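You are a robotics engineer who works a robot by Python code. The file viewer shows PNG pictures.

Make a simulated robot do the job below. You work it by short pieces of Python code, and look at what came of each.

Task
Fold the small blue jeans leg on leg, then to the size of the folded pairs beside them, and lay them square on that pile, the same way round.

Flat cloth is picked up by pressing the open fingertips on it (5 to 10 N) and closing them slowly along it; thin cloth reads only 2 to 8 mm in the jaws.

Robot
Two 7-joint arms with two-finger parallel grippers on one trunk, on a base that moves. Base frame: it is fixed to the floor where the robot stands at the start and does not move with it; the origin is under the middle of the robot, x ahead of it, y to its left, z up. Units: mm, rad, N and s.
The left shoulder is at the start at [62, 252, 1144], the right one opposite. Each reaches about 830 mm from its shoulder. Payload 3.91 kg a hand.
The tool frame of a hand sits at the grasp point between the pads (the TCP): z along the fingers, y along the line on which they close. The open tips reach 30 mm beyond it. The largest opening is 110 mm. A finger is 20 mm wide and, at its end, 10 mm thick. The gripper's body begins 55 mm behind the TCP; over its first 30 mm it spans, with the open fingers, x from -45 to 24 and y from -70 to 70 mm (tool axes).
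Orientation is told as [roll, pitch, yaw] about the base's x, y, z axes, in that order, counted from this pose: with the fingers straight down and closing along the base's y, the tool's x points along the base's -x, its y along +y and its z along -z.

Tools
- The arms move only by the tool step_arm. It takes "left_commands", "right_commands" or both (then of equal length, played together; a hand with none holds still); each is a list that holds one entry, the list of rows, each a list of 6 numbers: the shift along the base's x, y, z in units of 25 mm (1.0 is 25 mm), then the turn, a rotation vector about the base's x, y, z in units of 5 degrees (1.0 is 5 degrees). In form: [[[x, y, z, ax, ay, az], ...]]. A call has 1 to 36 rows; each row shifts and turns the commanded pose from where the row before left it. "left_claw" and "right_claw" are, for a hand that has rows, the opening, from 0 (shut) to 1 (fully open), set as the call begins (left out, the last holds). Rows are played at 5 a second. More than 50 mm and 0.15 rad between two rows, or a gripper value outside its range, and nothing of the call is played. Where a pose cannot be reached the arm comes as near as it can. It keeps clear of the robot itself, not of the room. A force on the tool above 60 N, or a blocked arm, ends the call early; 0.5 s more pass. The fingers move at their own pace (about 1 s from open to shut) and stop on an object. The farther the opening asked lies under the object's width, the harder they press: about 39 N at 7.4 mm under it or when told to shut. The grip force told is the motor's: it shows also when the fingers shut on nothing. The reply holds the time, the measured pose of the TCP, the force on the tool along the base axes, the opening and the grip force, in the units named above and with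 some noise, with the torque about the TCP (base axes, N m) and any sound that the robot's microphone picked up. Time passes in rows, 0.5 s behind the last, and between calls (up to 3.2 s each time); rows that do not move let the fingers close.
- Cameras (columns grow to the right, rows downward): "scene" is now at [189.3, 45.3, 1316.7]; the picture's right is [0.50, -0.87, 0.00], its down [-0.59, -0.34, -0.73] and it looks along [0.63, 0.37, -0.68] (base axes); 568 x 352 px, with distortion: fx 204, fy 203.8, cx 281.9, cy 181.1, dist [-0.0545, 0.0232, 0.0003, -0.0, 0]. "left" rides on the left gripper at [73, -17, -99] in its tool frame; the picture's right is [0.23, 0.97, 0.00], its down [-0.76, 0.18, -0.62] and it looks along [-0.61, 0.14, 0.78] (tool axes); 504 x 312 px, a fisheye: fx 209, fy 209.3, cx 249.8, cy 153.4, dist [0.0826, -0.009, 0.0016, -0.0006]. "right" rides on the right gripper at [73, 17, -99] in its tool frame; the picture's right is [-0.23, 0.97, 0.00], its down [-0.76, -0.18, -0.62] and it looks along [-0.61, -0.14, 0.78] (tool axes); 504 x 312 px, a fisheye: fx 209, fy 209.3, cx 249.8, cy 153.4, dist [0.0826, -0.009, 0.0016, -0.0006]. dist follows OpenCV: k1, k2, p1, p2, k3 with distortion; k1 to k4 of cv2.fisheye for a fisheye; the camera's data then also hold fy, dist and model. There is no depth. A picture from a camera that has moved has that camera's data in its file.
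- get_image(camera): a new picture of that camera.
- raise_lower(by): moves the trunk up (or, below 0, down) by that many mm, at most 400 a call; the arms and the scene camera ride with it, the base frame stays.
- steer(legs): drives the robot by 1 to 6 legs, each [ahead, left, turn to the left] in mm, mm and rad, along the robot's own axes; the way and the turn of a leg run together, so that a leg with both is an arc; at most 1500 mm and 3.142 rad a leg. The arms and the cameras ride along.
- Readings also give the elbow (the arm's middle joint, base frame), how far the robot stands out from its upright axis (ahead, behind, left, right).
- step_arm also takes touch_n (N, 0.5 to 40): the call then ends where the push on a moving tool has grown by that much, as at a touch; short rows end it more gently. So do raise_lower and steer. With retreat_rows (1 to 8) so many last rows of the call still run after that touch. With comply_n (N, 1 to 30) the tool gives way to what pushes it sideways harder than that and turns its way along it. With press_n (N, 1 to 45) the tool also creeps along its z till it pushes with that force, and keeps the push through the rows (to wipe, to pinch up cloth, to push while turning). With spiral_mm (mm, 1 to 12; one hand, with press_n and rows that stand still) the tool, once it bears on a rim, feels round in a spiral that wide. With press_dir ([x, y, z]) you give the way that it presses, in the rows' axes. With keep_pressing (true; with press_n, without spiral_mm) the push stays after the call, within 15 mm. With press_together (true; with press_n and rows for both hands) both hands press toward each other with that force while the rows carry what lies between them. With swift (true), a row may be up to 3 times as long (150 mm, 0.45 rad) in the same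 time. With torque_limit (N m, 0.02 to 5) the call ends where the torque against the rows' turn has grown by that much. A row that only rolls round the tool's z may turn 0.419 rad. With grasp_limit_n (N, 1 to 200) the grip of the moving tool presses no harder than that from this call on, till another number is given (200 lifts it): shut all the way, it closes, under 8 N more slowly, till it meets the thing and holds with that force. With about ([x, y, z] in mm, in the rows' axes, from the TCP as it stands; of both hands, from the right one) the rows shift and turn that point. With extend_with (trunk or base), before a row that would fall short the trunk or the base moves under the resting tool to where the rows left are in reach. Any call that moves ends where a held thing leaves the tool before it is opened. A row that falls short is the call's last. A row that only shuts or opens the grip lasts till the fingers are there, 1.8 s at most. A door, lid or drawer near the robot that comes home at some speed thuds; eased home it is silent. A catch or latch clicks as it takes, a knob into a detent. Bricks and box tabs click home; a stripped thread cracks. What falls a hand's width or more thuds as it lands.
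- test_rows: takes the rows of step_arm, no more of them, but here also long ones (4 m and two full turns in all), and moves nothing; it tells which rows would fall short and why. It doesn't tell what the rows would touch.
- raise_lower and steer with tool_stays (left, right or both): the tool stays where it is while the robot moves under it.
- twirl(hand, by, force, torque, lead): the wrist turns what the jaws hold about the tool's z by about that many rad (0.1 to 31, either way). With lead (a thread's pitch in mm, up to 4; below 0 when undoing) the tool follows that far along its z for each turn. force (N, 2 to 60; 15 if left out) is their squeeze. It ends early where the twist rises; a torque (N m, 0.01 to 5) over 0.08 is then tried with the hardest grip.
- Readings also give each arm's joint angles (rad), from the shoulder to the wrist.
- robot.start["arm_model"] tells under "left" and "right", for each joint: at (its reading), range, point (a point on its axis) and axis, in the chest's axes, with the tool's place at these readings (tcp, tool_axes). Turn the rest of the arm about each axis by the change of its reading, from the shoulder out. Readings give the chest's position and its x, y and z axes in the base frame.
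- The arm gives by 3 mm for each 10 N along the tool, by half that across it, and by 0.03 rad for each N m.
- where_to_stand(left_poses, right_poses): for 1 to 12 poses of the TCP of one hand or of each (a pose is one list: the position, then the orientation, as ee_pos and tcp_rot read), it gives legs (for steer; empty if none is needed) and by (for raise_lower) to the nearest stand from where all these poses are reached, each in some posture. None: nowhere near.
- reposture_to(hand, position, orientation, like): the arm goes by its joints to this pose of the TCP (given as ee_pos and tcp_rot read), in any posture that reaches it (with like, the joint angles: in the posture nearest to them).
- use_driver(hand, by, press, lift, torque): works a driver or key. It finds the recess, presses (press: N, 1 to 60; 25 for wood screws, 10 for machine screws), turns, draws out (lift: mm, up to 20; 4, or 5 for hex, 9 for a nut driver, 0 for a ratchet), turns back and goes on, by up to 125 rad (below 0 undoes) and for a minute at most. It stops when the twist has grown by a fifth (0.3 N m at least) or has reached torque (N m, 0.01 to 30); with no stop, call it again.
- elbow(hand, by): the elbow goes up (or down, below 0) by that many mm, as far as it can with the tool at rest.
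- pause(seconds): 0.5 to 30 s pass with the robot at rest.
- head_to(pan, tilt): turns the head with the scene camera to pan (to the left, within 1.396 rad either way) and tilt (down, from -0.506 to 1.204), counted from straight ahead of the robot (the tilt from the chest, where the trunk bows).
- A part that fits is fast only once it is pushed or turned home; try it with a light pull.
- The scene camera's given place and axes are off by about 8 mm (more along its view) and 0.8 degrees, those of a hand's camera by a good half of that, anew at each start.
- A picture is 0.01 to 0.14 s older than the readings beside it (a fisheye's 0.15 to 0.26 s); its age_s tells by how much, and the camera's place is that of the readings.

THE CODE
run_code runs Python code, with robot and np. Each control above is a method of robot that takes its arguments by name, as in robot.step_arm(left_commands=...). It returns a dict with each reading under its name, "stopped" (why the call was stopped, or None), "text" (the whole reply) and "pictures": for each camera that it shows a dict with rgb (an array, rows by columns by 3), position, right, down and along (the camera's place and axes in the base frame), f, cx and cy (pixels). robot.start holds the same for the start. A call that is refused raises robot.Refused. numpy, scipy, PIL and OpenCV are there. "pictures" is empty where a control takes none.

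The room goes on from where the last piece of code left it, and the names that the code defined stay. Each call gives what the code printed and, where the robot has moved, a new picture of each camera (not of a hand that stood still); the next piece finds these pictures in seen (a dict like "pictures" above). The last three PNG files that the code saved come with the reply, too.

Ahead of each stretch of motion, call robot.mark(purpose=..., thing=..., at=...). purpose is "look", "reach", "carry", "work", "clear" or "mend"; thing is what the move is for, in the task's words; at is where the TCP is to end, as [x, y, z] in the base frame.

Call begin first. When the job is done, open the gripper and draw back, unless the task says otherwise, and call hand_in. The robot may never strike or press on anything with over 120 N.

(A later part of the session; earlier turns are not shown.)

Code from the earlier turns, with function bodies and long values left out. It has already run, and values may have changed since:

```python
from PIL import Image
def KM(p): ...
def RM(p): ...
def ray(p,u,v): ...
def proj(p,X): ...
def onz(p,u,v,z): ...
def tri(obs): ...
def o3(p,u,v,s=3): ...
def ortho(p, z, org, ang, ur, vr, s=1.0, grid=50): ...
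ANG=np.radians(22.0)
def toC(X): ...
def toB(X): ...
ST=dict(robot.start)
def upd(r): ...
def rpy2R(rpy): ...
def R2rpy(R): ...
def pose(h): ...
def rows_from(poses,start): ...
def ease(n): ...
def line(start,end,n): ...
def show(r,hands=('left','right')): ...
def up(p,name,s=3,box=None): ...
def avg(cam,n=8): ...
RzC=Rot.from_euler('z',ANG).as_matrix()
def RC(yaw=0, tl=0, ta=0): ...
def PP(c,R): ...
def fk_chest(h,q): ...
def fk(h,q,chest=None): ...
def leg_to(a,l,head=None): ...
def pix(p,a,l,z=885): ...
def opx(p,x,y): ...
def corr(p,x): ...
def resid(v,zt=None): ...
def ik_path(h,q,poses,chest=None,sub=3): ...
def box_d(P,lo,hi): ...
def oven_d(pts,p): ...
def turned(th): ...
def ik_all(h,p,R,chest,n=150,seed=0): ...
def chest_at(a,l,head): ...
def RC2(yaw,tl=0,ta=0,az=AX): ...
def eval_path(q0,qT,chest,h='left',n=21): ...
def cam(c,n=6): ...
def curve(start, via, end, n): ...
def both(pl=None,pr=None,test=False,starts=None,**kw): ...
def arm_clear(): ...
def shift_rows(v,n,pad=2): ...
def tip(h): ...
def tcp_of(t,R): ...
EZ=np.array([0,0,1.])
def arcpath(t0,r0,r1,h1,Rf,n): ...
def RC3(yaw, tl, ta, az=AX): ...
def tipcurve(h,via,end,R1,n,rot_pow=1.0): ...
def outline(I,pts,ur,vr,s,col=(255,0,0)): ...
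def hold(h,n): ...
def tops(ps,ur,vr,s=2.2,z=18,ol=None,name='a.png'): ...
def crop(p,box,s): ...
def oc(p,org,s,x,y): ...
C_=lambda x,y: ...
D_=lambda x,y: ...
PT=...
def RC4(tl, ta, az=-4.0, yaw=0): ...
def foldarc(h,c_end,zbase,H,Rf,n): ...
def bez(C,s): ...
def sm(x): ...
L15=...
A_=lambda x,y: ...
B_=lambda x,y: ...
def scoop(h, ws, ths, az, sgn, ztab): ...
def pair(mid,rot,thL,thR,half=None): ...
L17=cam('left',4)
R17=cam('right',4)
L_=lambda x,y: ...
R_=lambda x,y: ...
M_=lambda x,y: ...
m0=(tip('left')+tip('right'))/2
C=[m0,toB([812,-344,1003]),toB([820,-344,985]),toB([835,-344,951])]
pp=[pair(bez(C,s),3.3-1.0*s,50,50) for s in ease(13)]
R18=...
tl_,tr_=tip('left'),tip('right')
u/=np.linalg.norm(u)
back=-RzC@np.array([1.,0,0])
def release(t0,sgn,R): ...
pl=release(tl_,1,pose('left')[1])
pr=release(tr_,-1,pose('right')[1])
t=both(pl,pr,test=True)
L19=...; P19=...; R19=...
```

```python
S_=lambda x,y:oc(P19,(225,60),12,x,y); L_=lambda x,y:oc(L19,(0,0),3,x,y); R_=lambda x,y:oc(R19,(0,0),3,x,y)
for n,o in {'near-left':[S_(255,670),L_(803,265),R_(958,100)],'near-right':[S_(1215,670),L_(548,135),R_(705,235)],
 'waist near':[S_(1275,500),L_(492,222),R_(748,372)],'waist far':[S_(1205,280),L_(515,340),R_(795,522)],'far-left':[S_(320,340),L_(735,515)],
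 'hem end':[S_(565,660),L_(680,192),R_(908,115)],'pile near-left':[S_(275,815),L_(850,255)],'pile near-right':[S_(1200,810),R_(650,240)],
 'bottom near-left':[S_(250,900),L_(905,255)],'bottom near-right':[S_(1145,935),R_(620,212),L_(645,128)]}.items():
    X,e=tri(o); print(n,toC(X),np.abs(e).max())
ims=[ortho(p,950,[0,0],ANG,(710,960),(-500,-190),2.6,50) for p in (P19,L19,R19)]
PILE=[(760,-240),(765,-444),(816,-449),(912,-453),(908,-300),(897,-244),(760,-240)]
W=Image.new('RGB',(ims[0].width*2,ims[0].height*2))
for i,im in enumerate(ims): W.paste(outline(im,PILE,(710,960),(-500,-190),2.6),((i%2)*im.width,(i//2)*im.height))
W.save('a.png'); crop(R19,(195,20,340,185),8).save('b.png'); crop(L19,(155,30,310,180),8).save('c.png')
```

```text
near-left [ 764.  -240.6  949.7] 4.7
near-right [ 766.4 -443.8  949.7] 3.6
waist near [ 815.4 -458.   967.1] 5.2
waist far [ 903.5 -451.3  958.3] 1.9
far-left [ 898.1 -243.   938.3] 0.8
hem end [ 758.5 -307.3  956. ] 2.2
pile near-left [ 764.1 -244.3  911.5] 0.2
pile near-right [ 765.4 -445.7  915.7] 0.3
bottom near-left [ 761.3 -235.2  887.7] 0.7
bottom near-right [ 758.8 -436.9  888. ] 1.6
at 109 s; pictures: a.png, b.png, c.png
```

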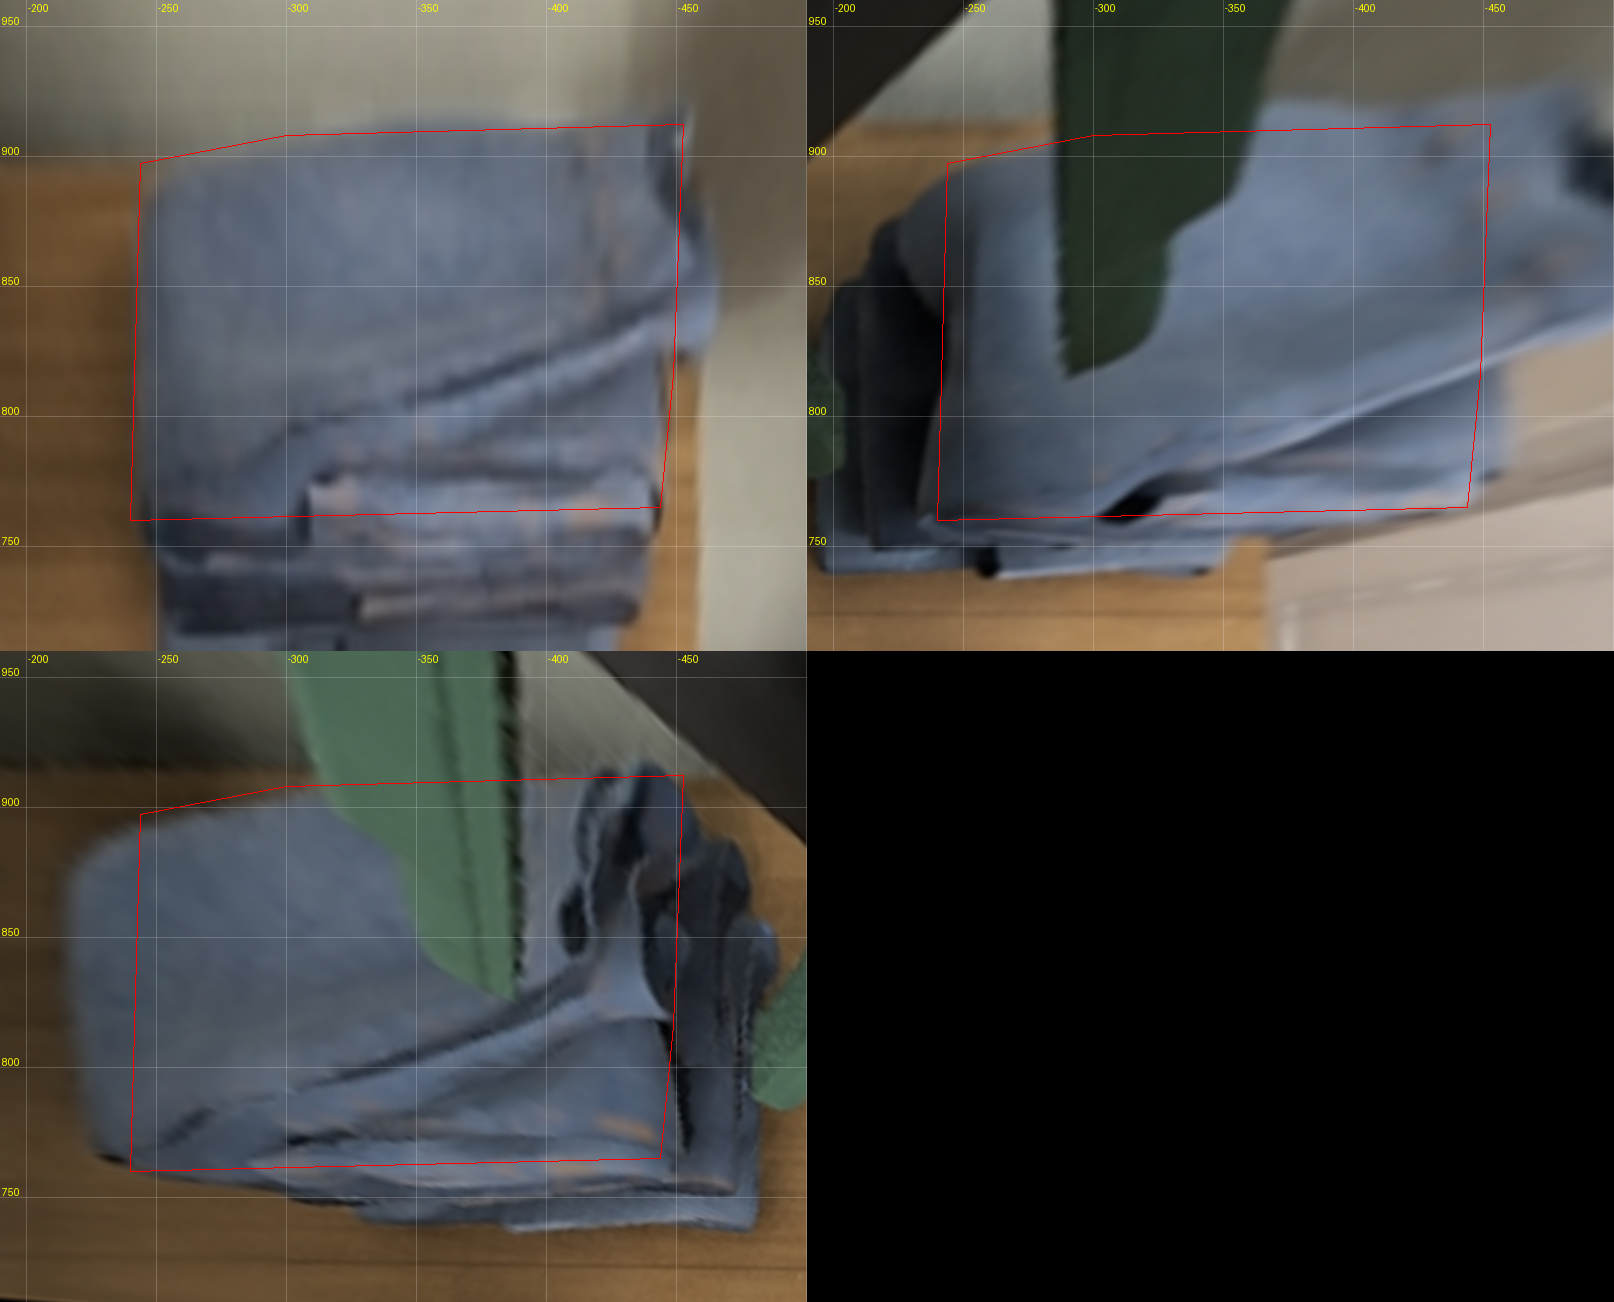

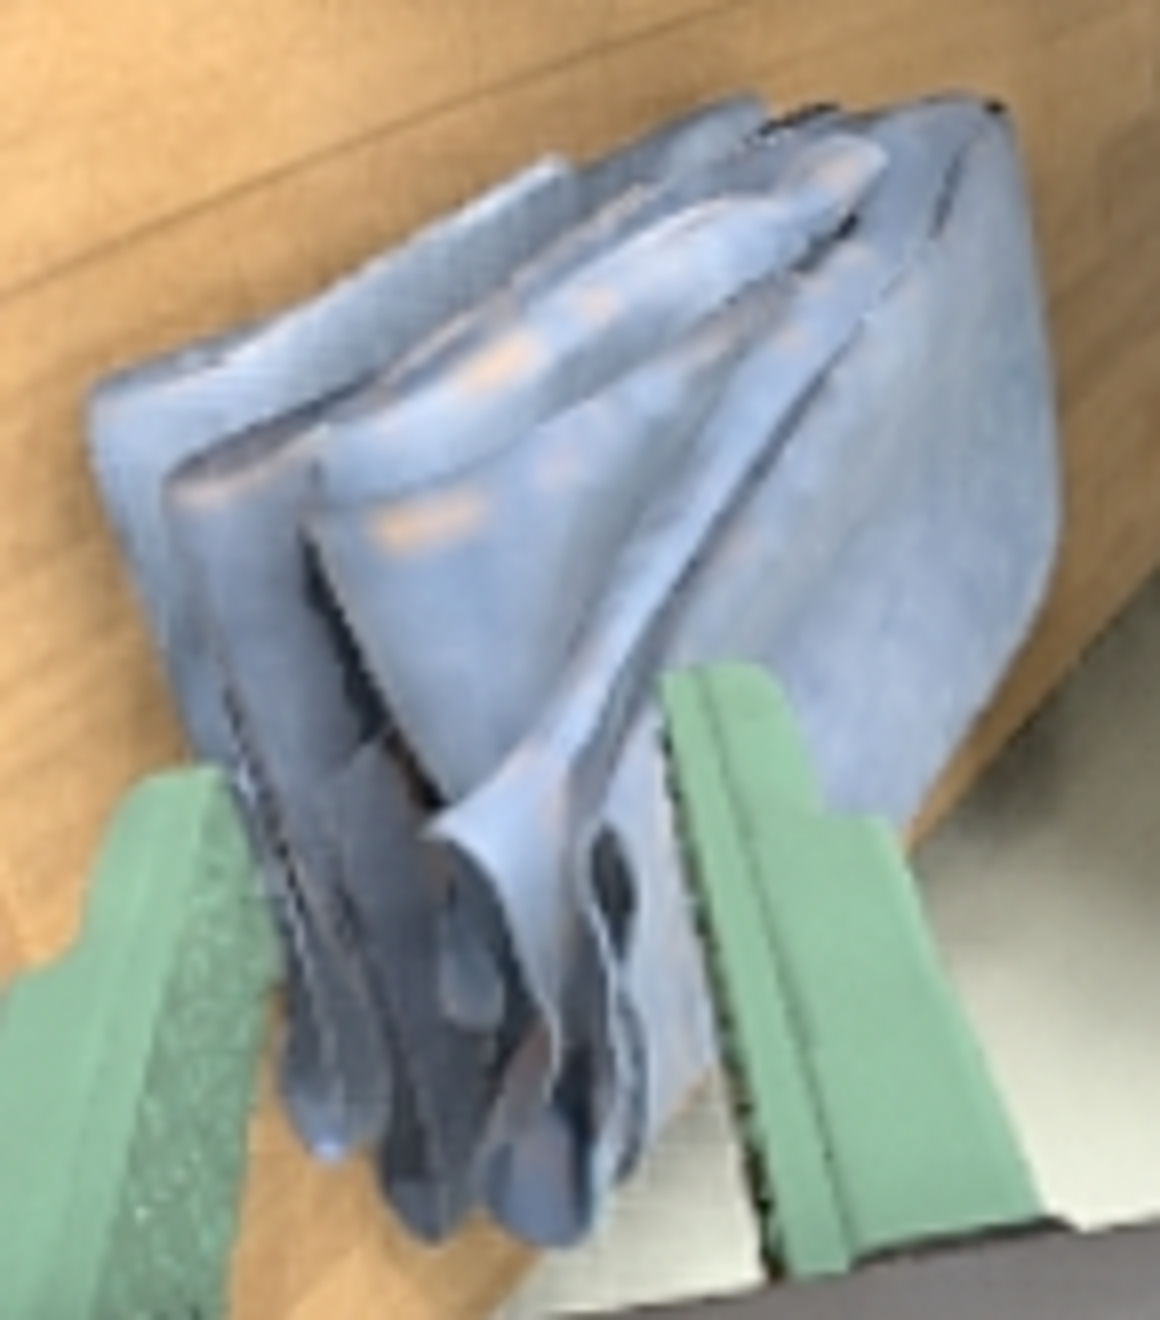

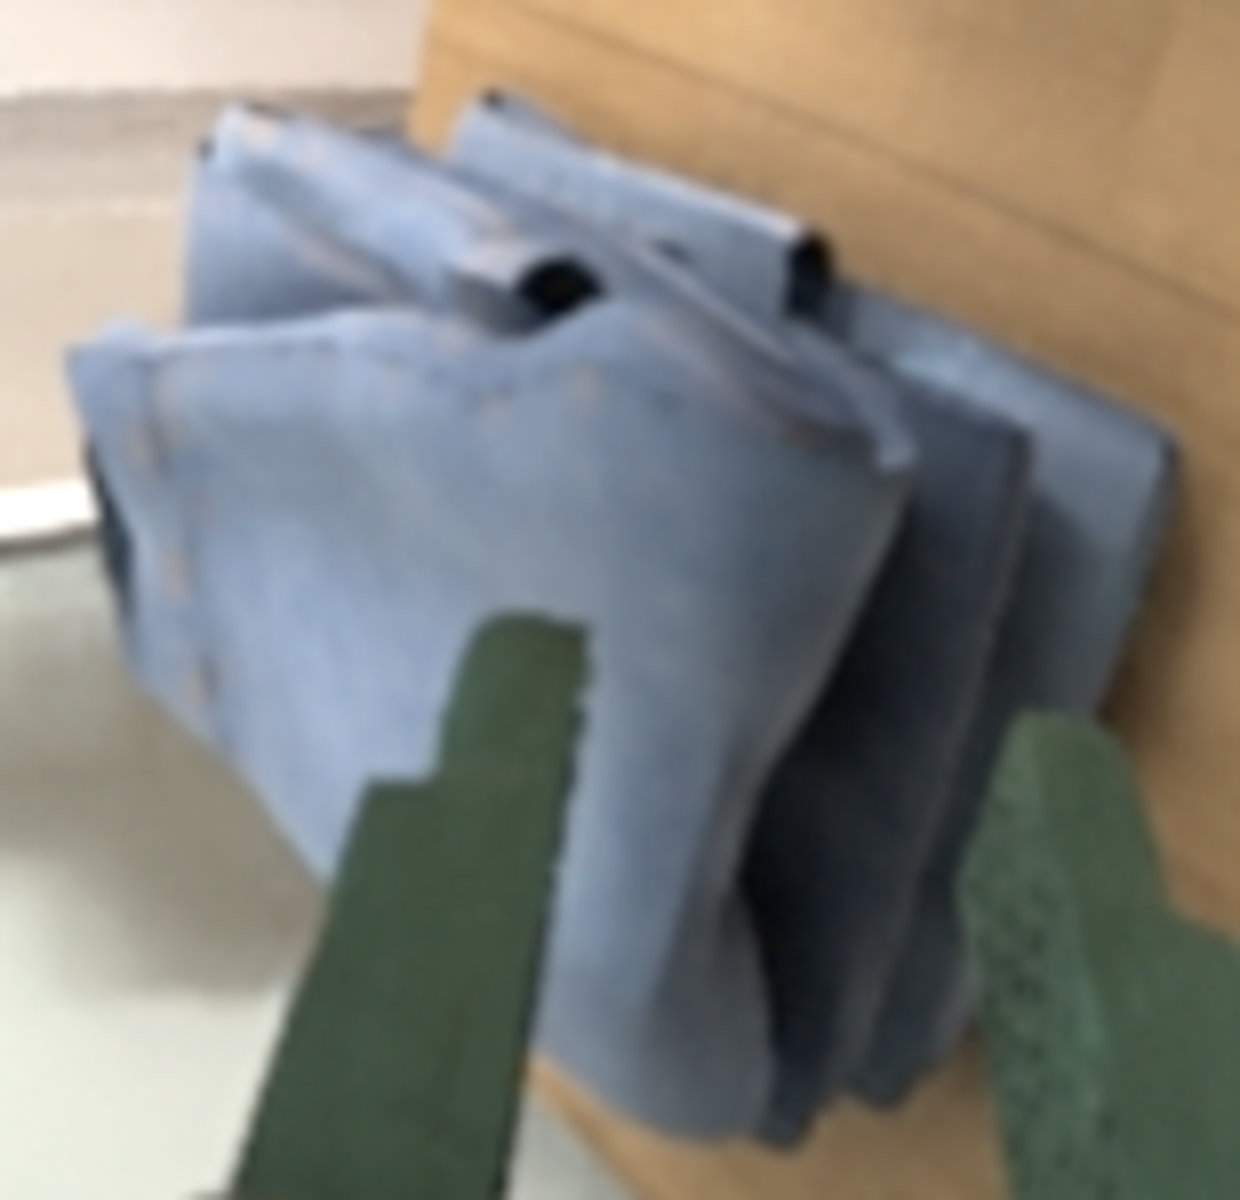

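```python
Rb=lambda x,y:oc(R19,(195,20),8,x,y); Lb_=lambda x,y:oc(L19,(155,30),8,x,y)
for n,o in {'top-leg waist corner':[S_(1235,412),Rb(605,825),Lb_(120,325)],'low-leg waist corner':[S_(1275,500),Rb(430,828),Lb_(70,350)],
  'stitch a':[S_(1105,400),Lb_(145,440)],'stitch b':[S_(1055,300),Lb_(195,690)],'hip notch':[S_(545,580),Lb_(500,365),Rb(870,315)],
  'hem-fold stitch':[S_(1090,690),Lb_(262,130),Rb(500,365)],'pile waist near':[Rb(330,785),oc(R17,(0,0),3,582,522),oc(R18,(0,0),3,573,350)]}.items():
    X,e=tri(o); print(n,toC(X),np.abs(e).max())
for n,uv in {'left fold mid':Lb_(745,830)}.items():
    for l in (-238,-243): 
        d=toC(ray(*uv)); c=toC(L19['position']); print(n,c+d*(l-c[1])/d[1])
```

```text
top-leg waist corner [ 814.8 -443.5  976.9] 2.9
low-leg waist corner [ 814.7 -458.2  967.3] 5.4
stitch a [ 832.  -422.2  972. ] 0.6
stitch b [ 894.3 -417.3  958.1] 1.2
hip notch [ 781.9 -310.2  958.9] 4.4
hem-fold stitch [ 761.  -415.1  954.2] 1.7
pile waist near [ 812.6 -450.   933.4] 0.3
left fold mid [ 820.4 -238.   957. ]
left fold mid [ 825.1 -243.   951.5]
at 109 s; pictures: none, as the robot has not moved
```

```python
pl=line(pose('left'),tcp_of(toB([620,-150,1060]),RC4(-35,0,0)),9); pr=line(pose('right'),tcp_of(toB([625,-530,1060]),RC4(35,0,0)),9)
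t=both(pl,pr,test=True); print(t)
if 'every row' in t:
    robot.mark(purpose='clear',thing='pile with the small blue jeans',at=pr[-1][0].tolist())
    r=both(pl,pr,left_claw=1,right_claw=1)
    P20=cam('scene',8); up(P20,'c.png',12,(225,60,350,150)); up(P20,'a.png')
```

```text
every row is in reach
stopped: None t 111.6
left C [ 620.3 -132.8 1084.7] rpy [-35.2  -0.1  22.5] F [-0.5, 0.0, 0.0] gap 109.9 0.1 elbowC [ 401.   181.  1161.2]
right C [ 624.1 -547.6 1084.1] rpy [35.3 -0.1 22. ] F [0.0, 0.1, -0.3] gap 109.9 0.0 elbowC [ 421.5 -873.5 1152. ]
at 112 s; pictures: scene, right, left, c.png, a.png
```

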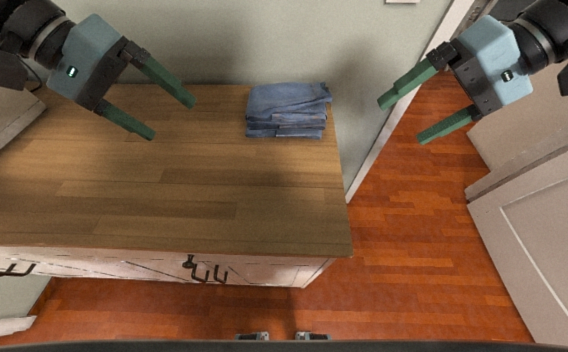

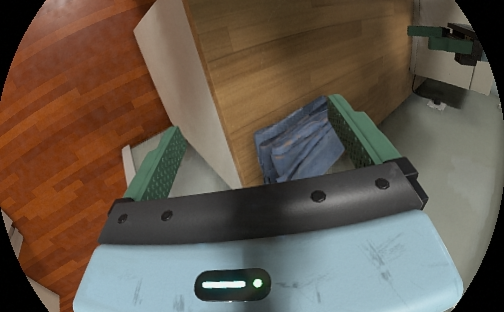

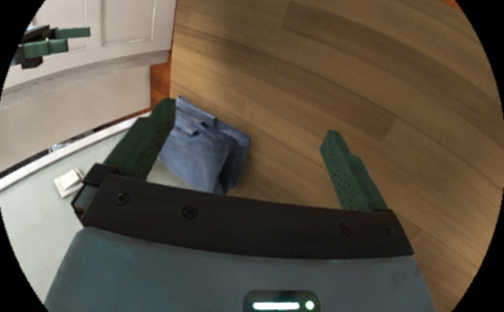

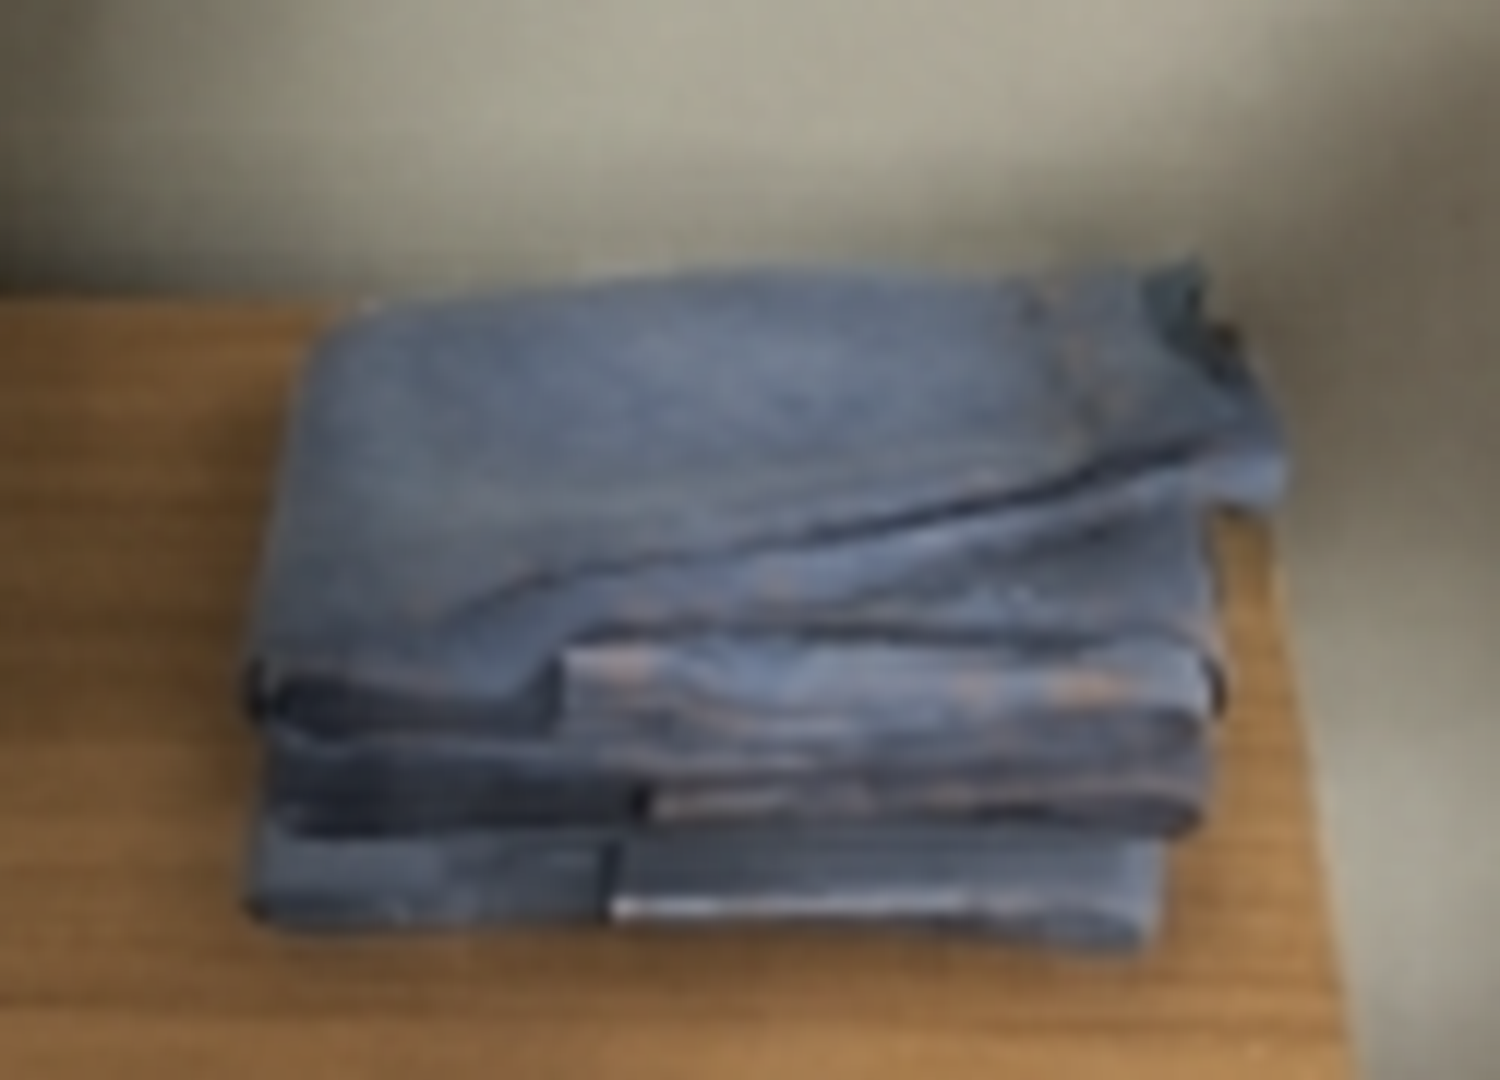

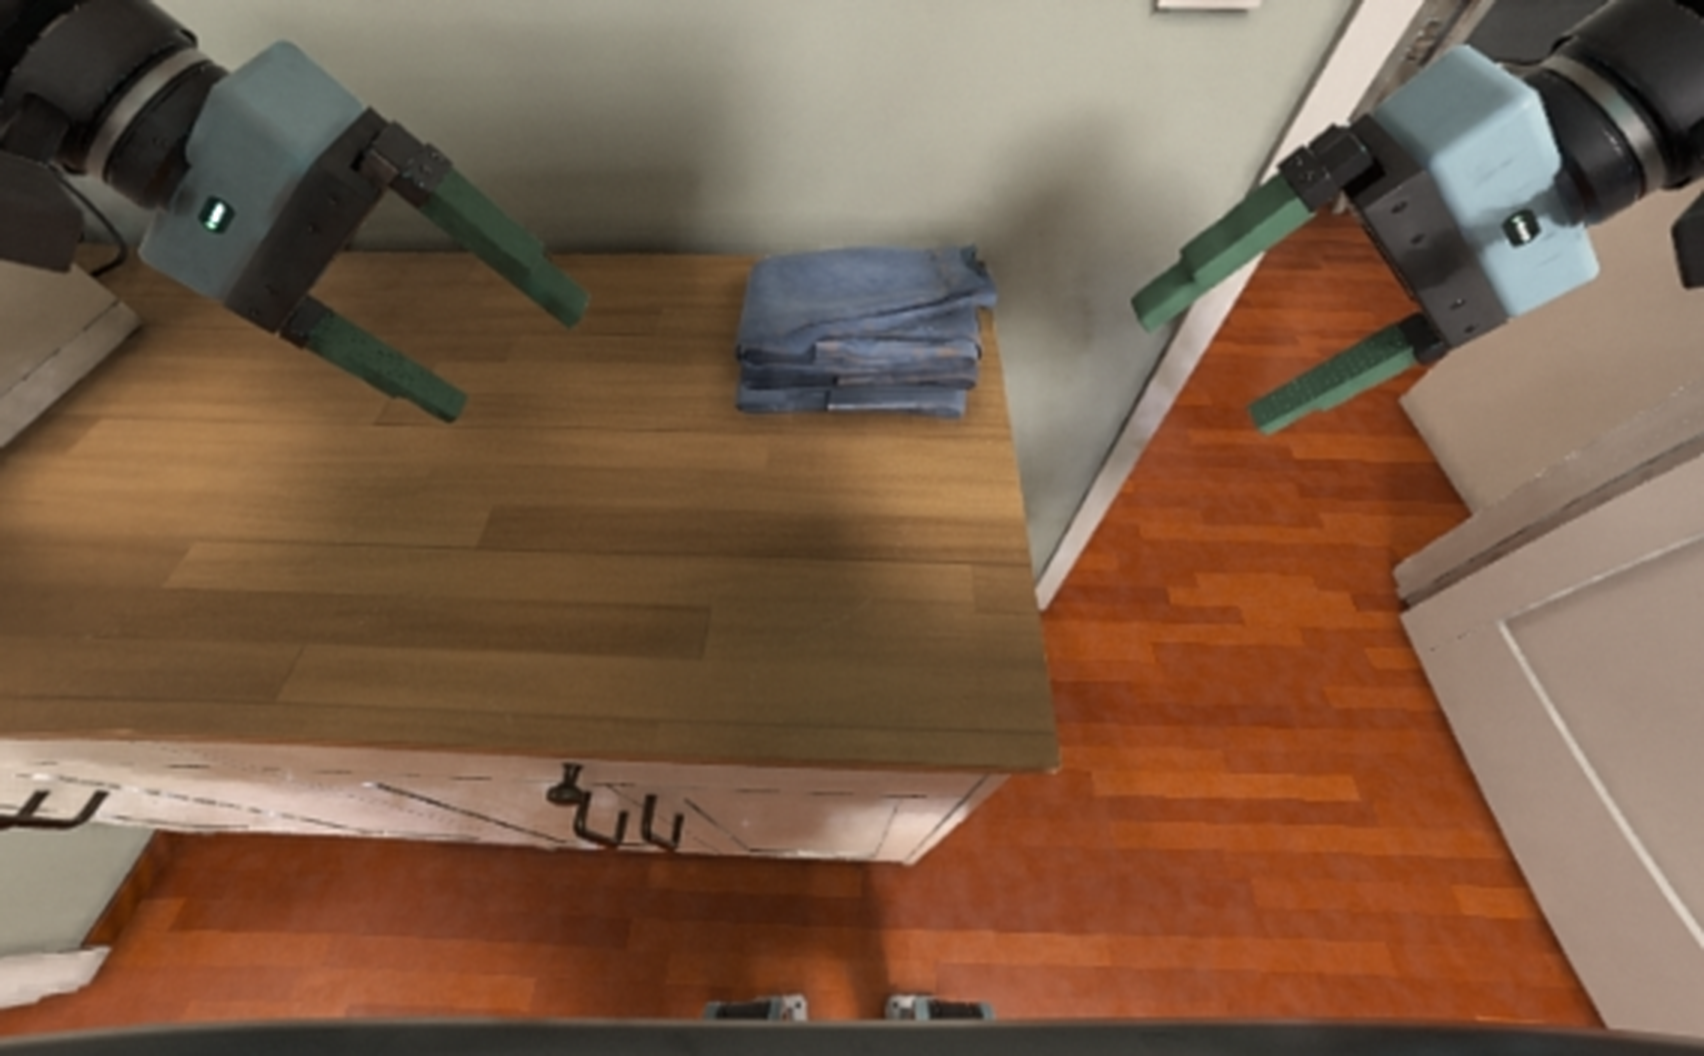

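Request:
hand_in()

```text
Handed in.
```

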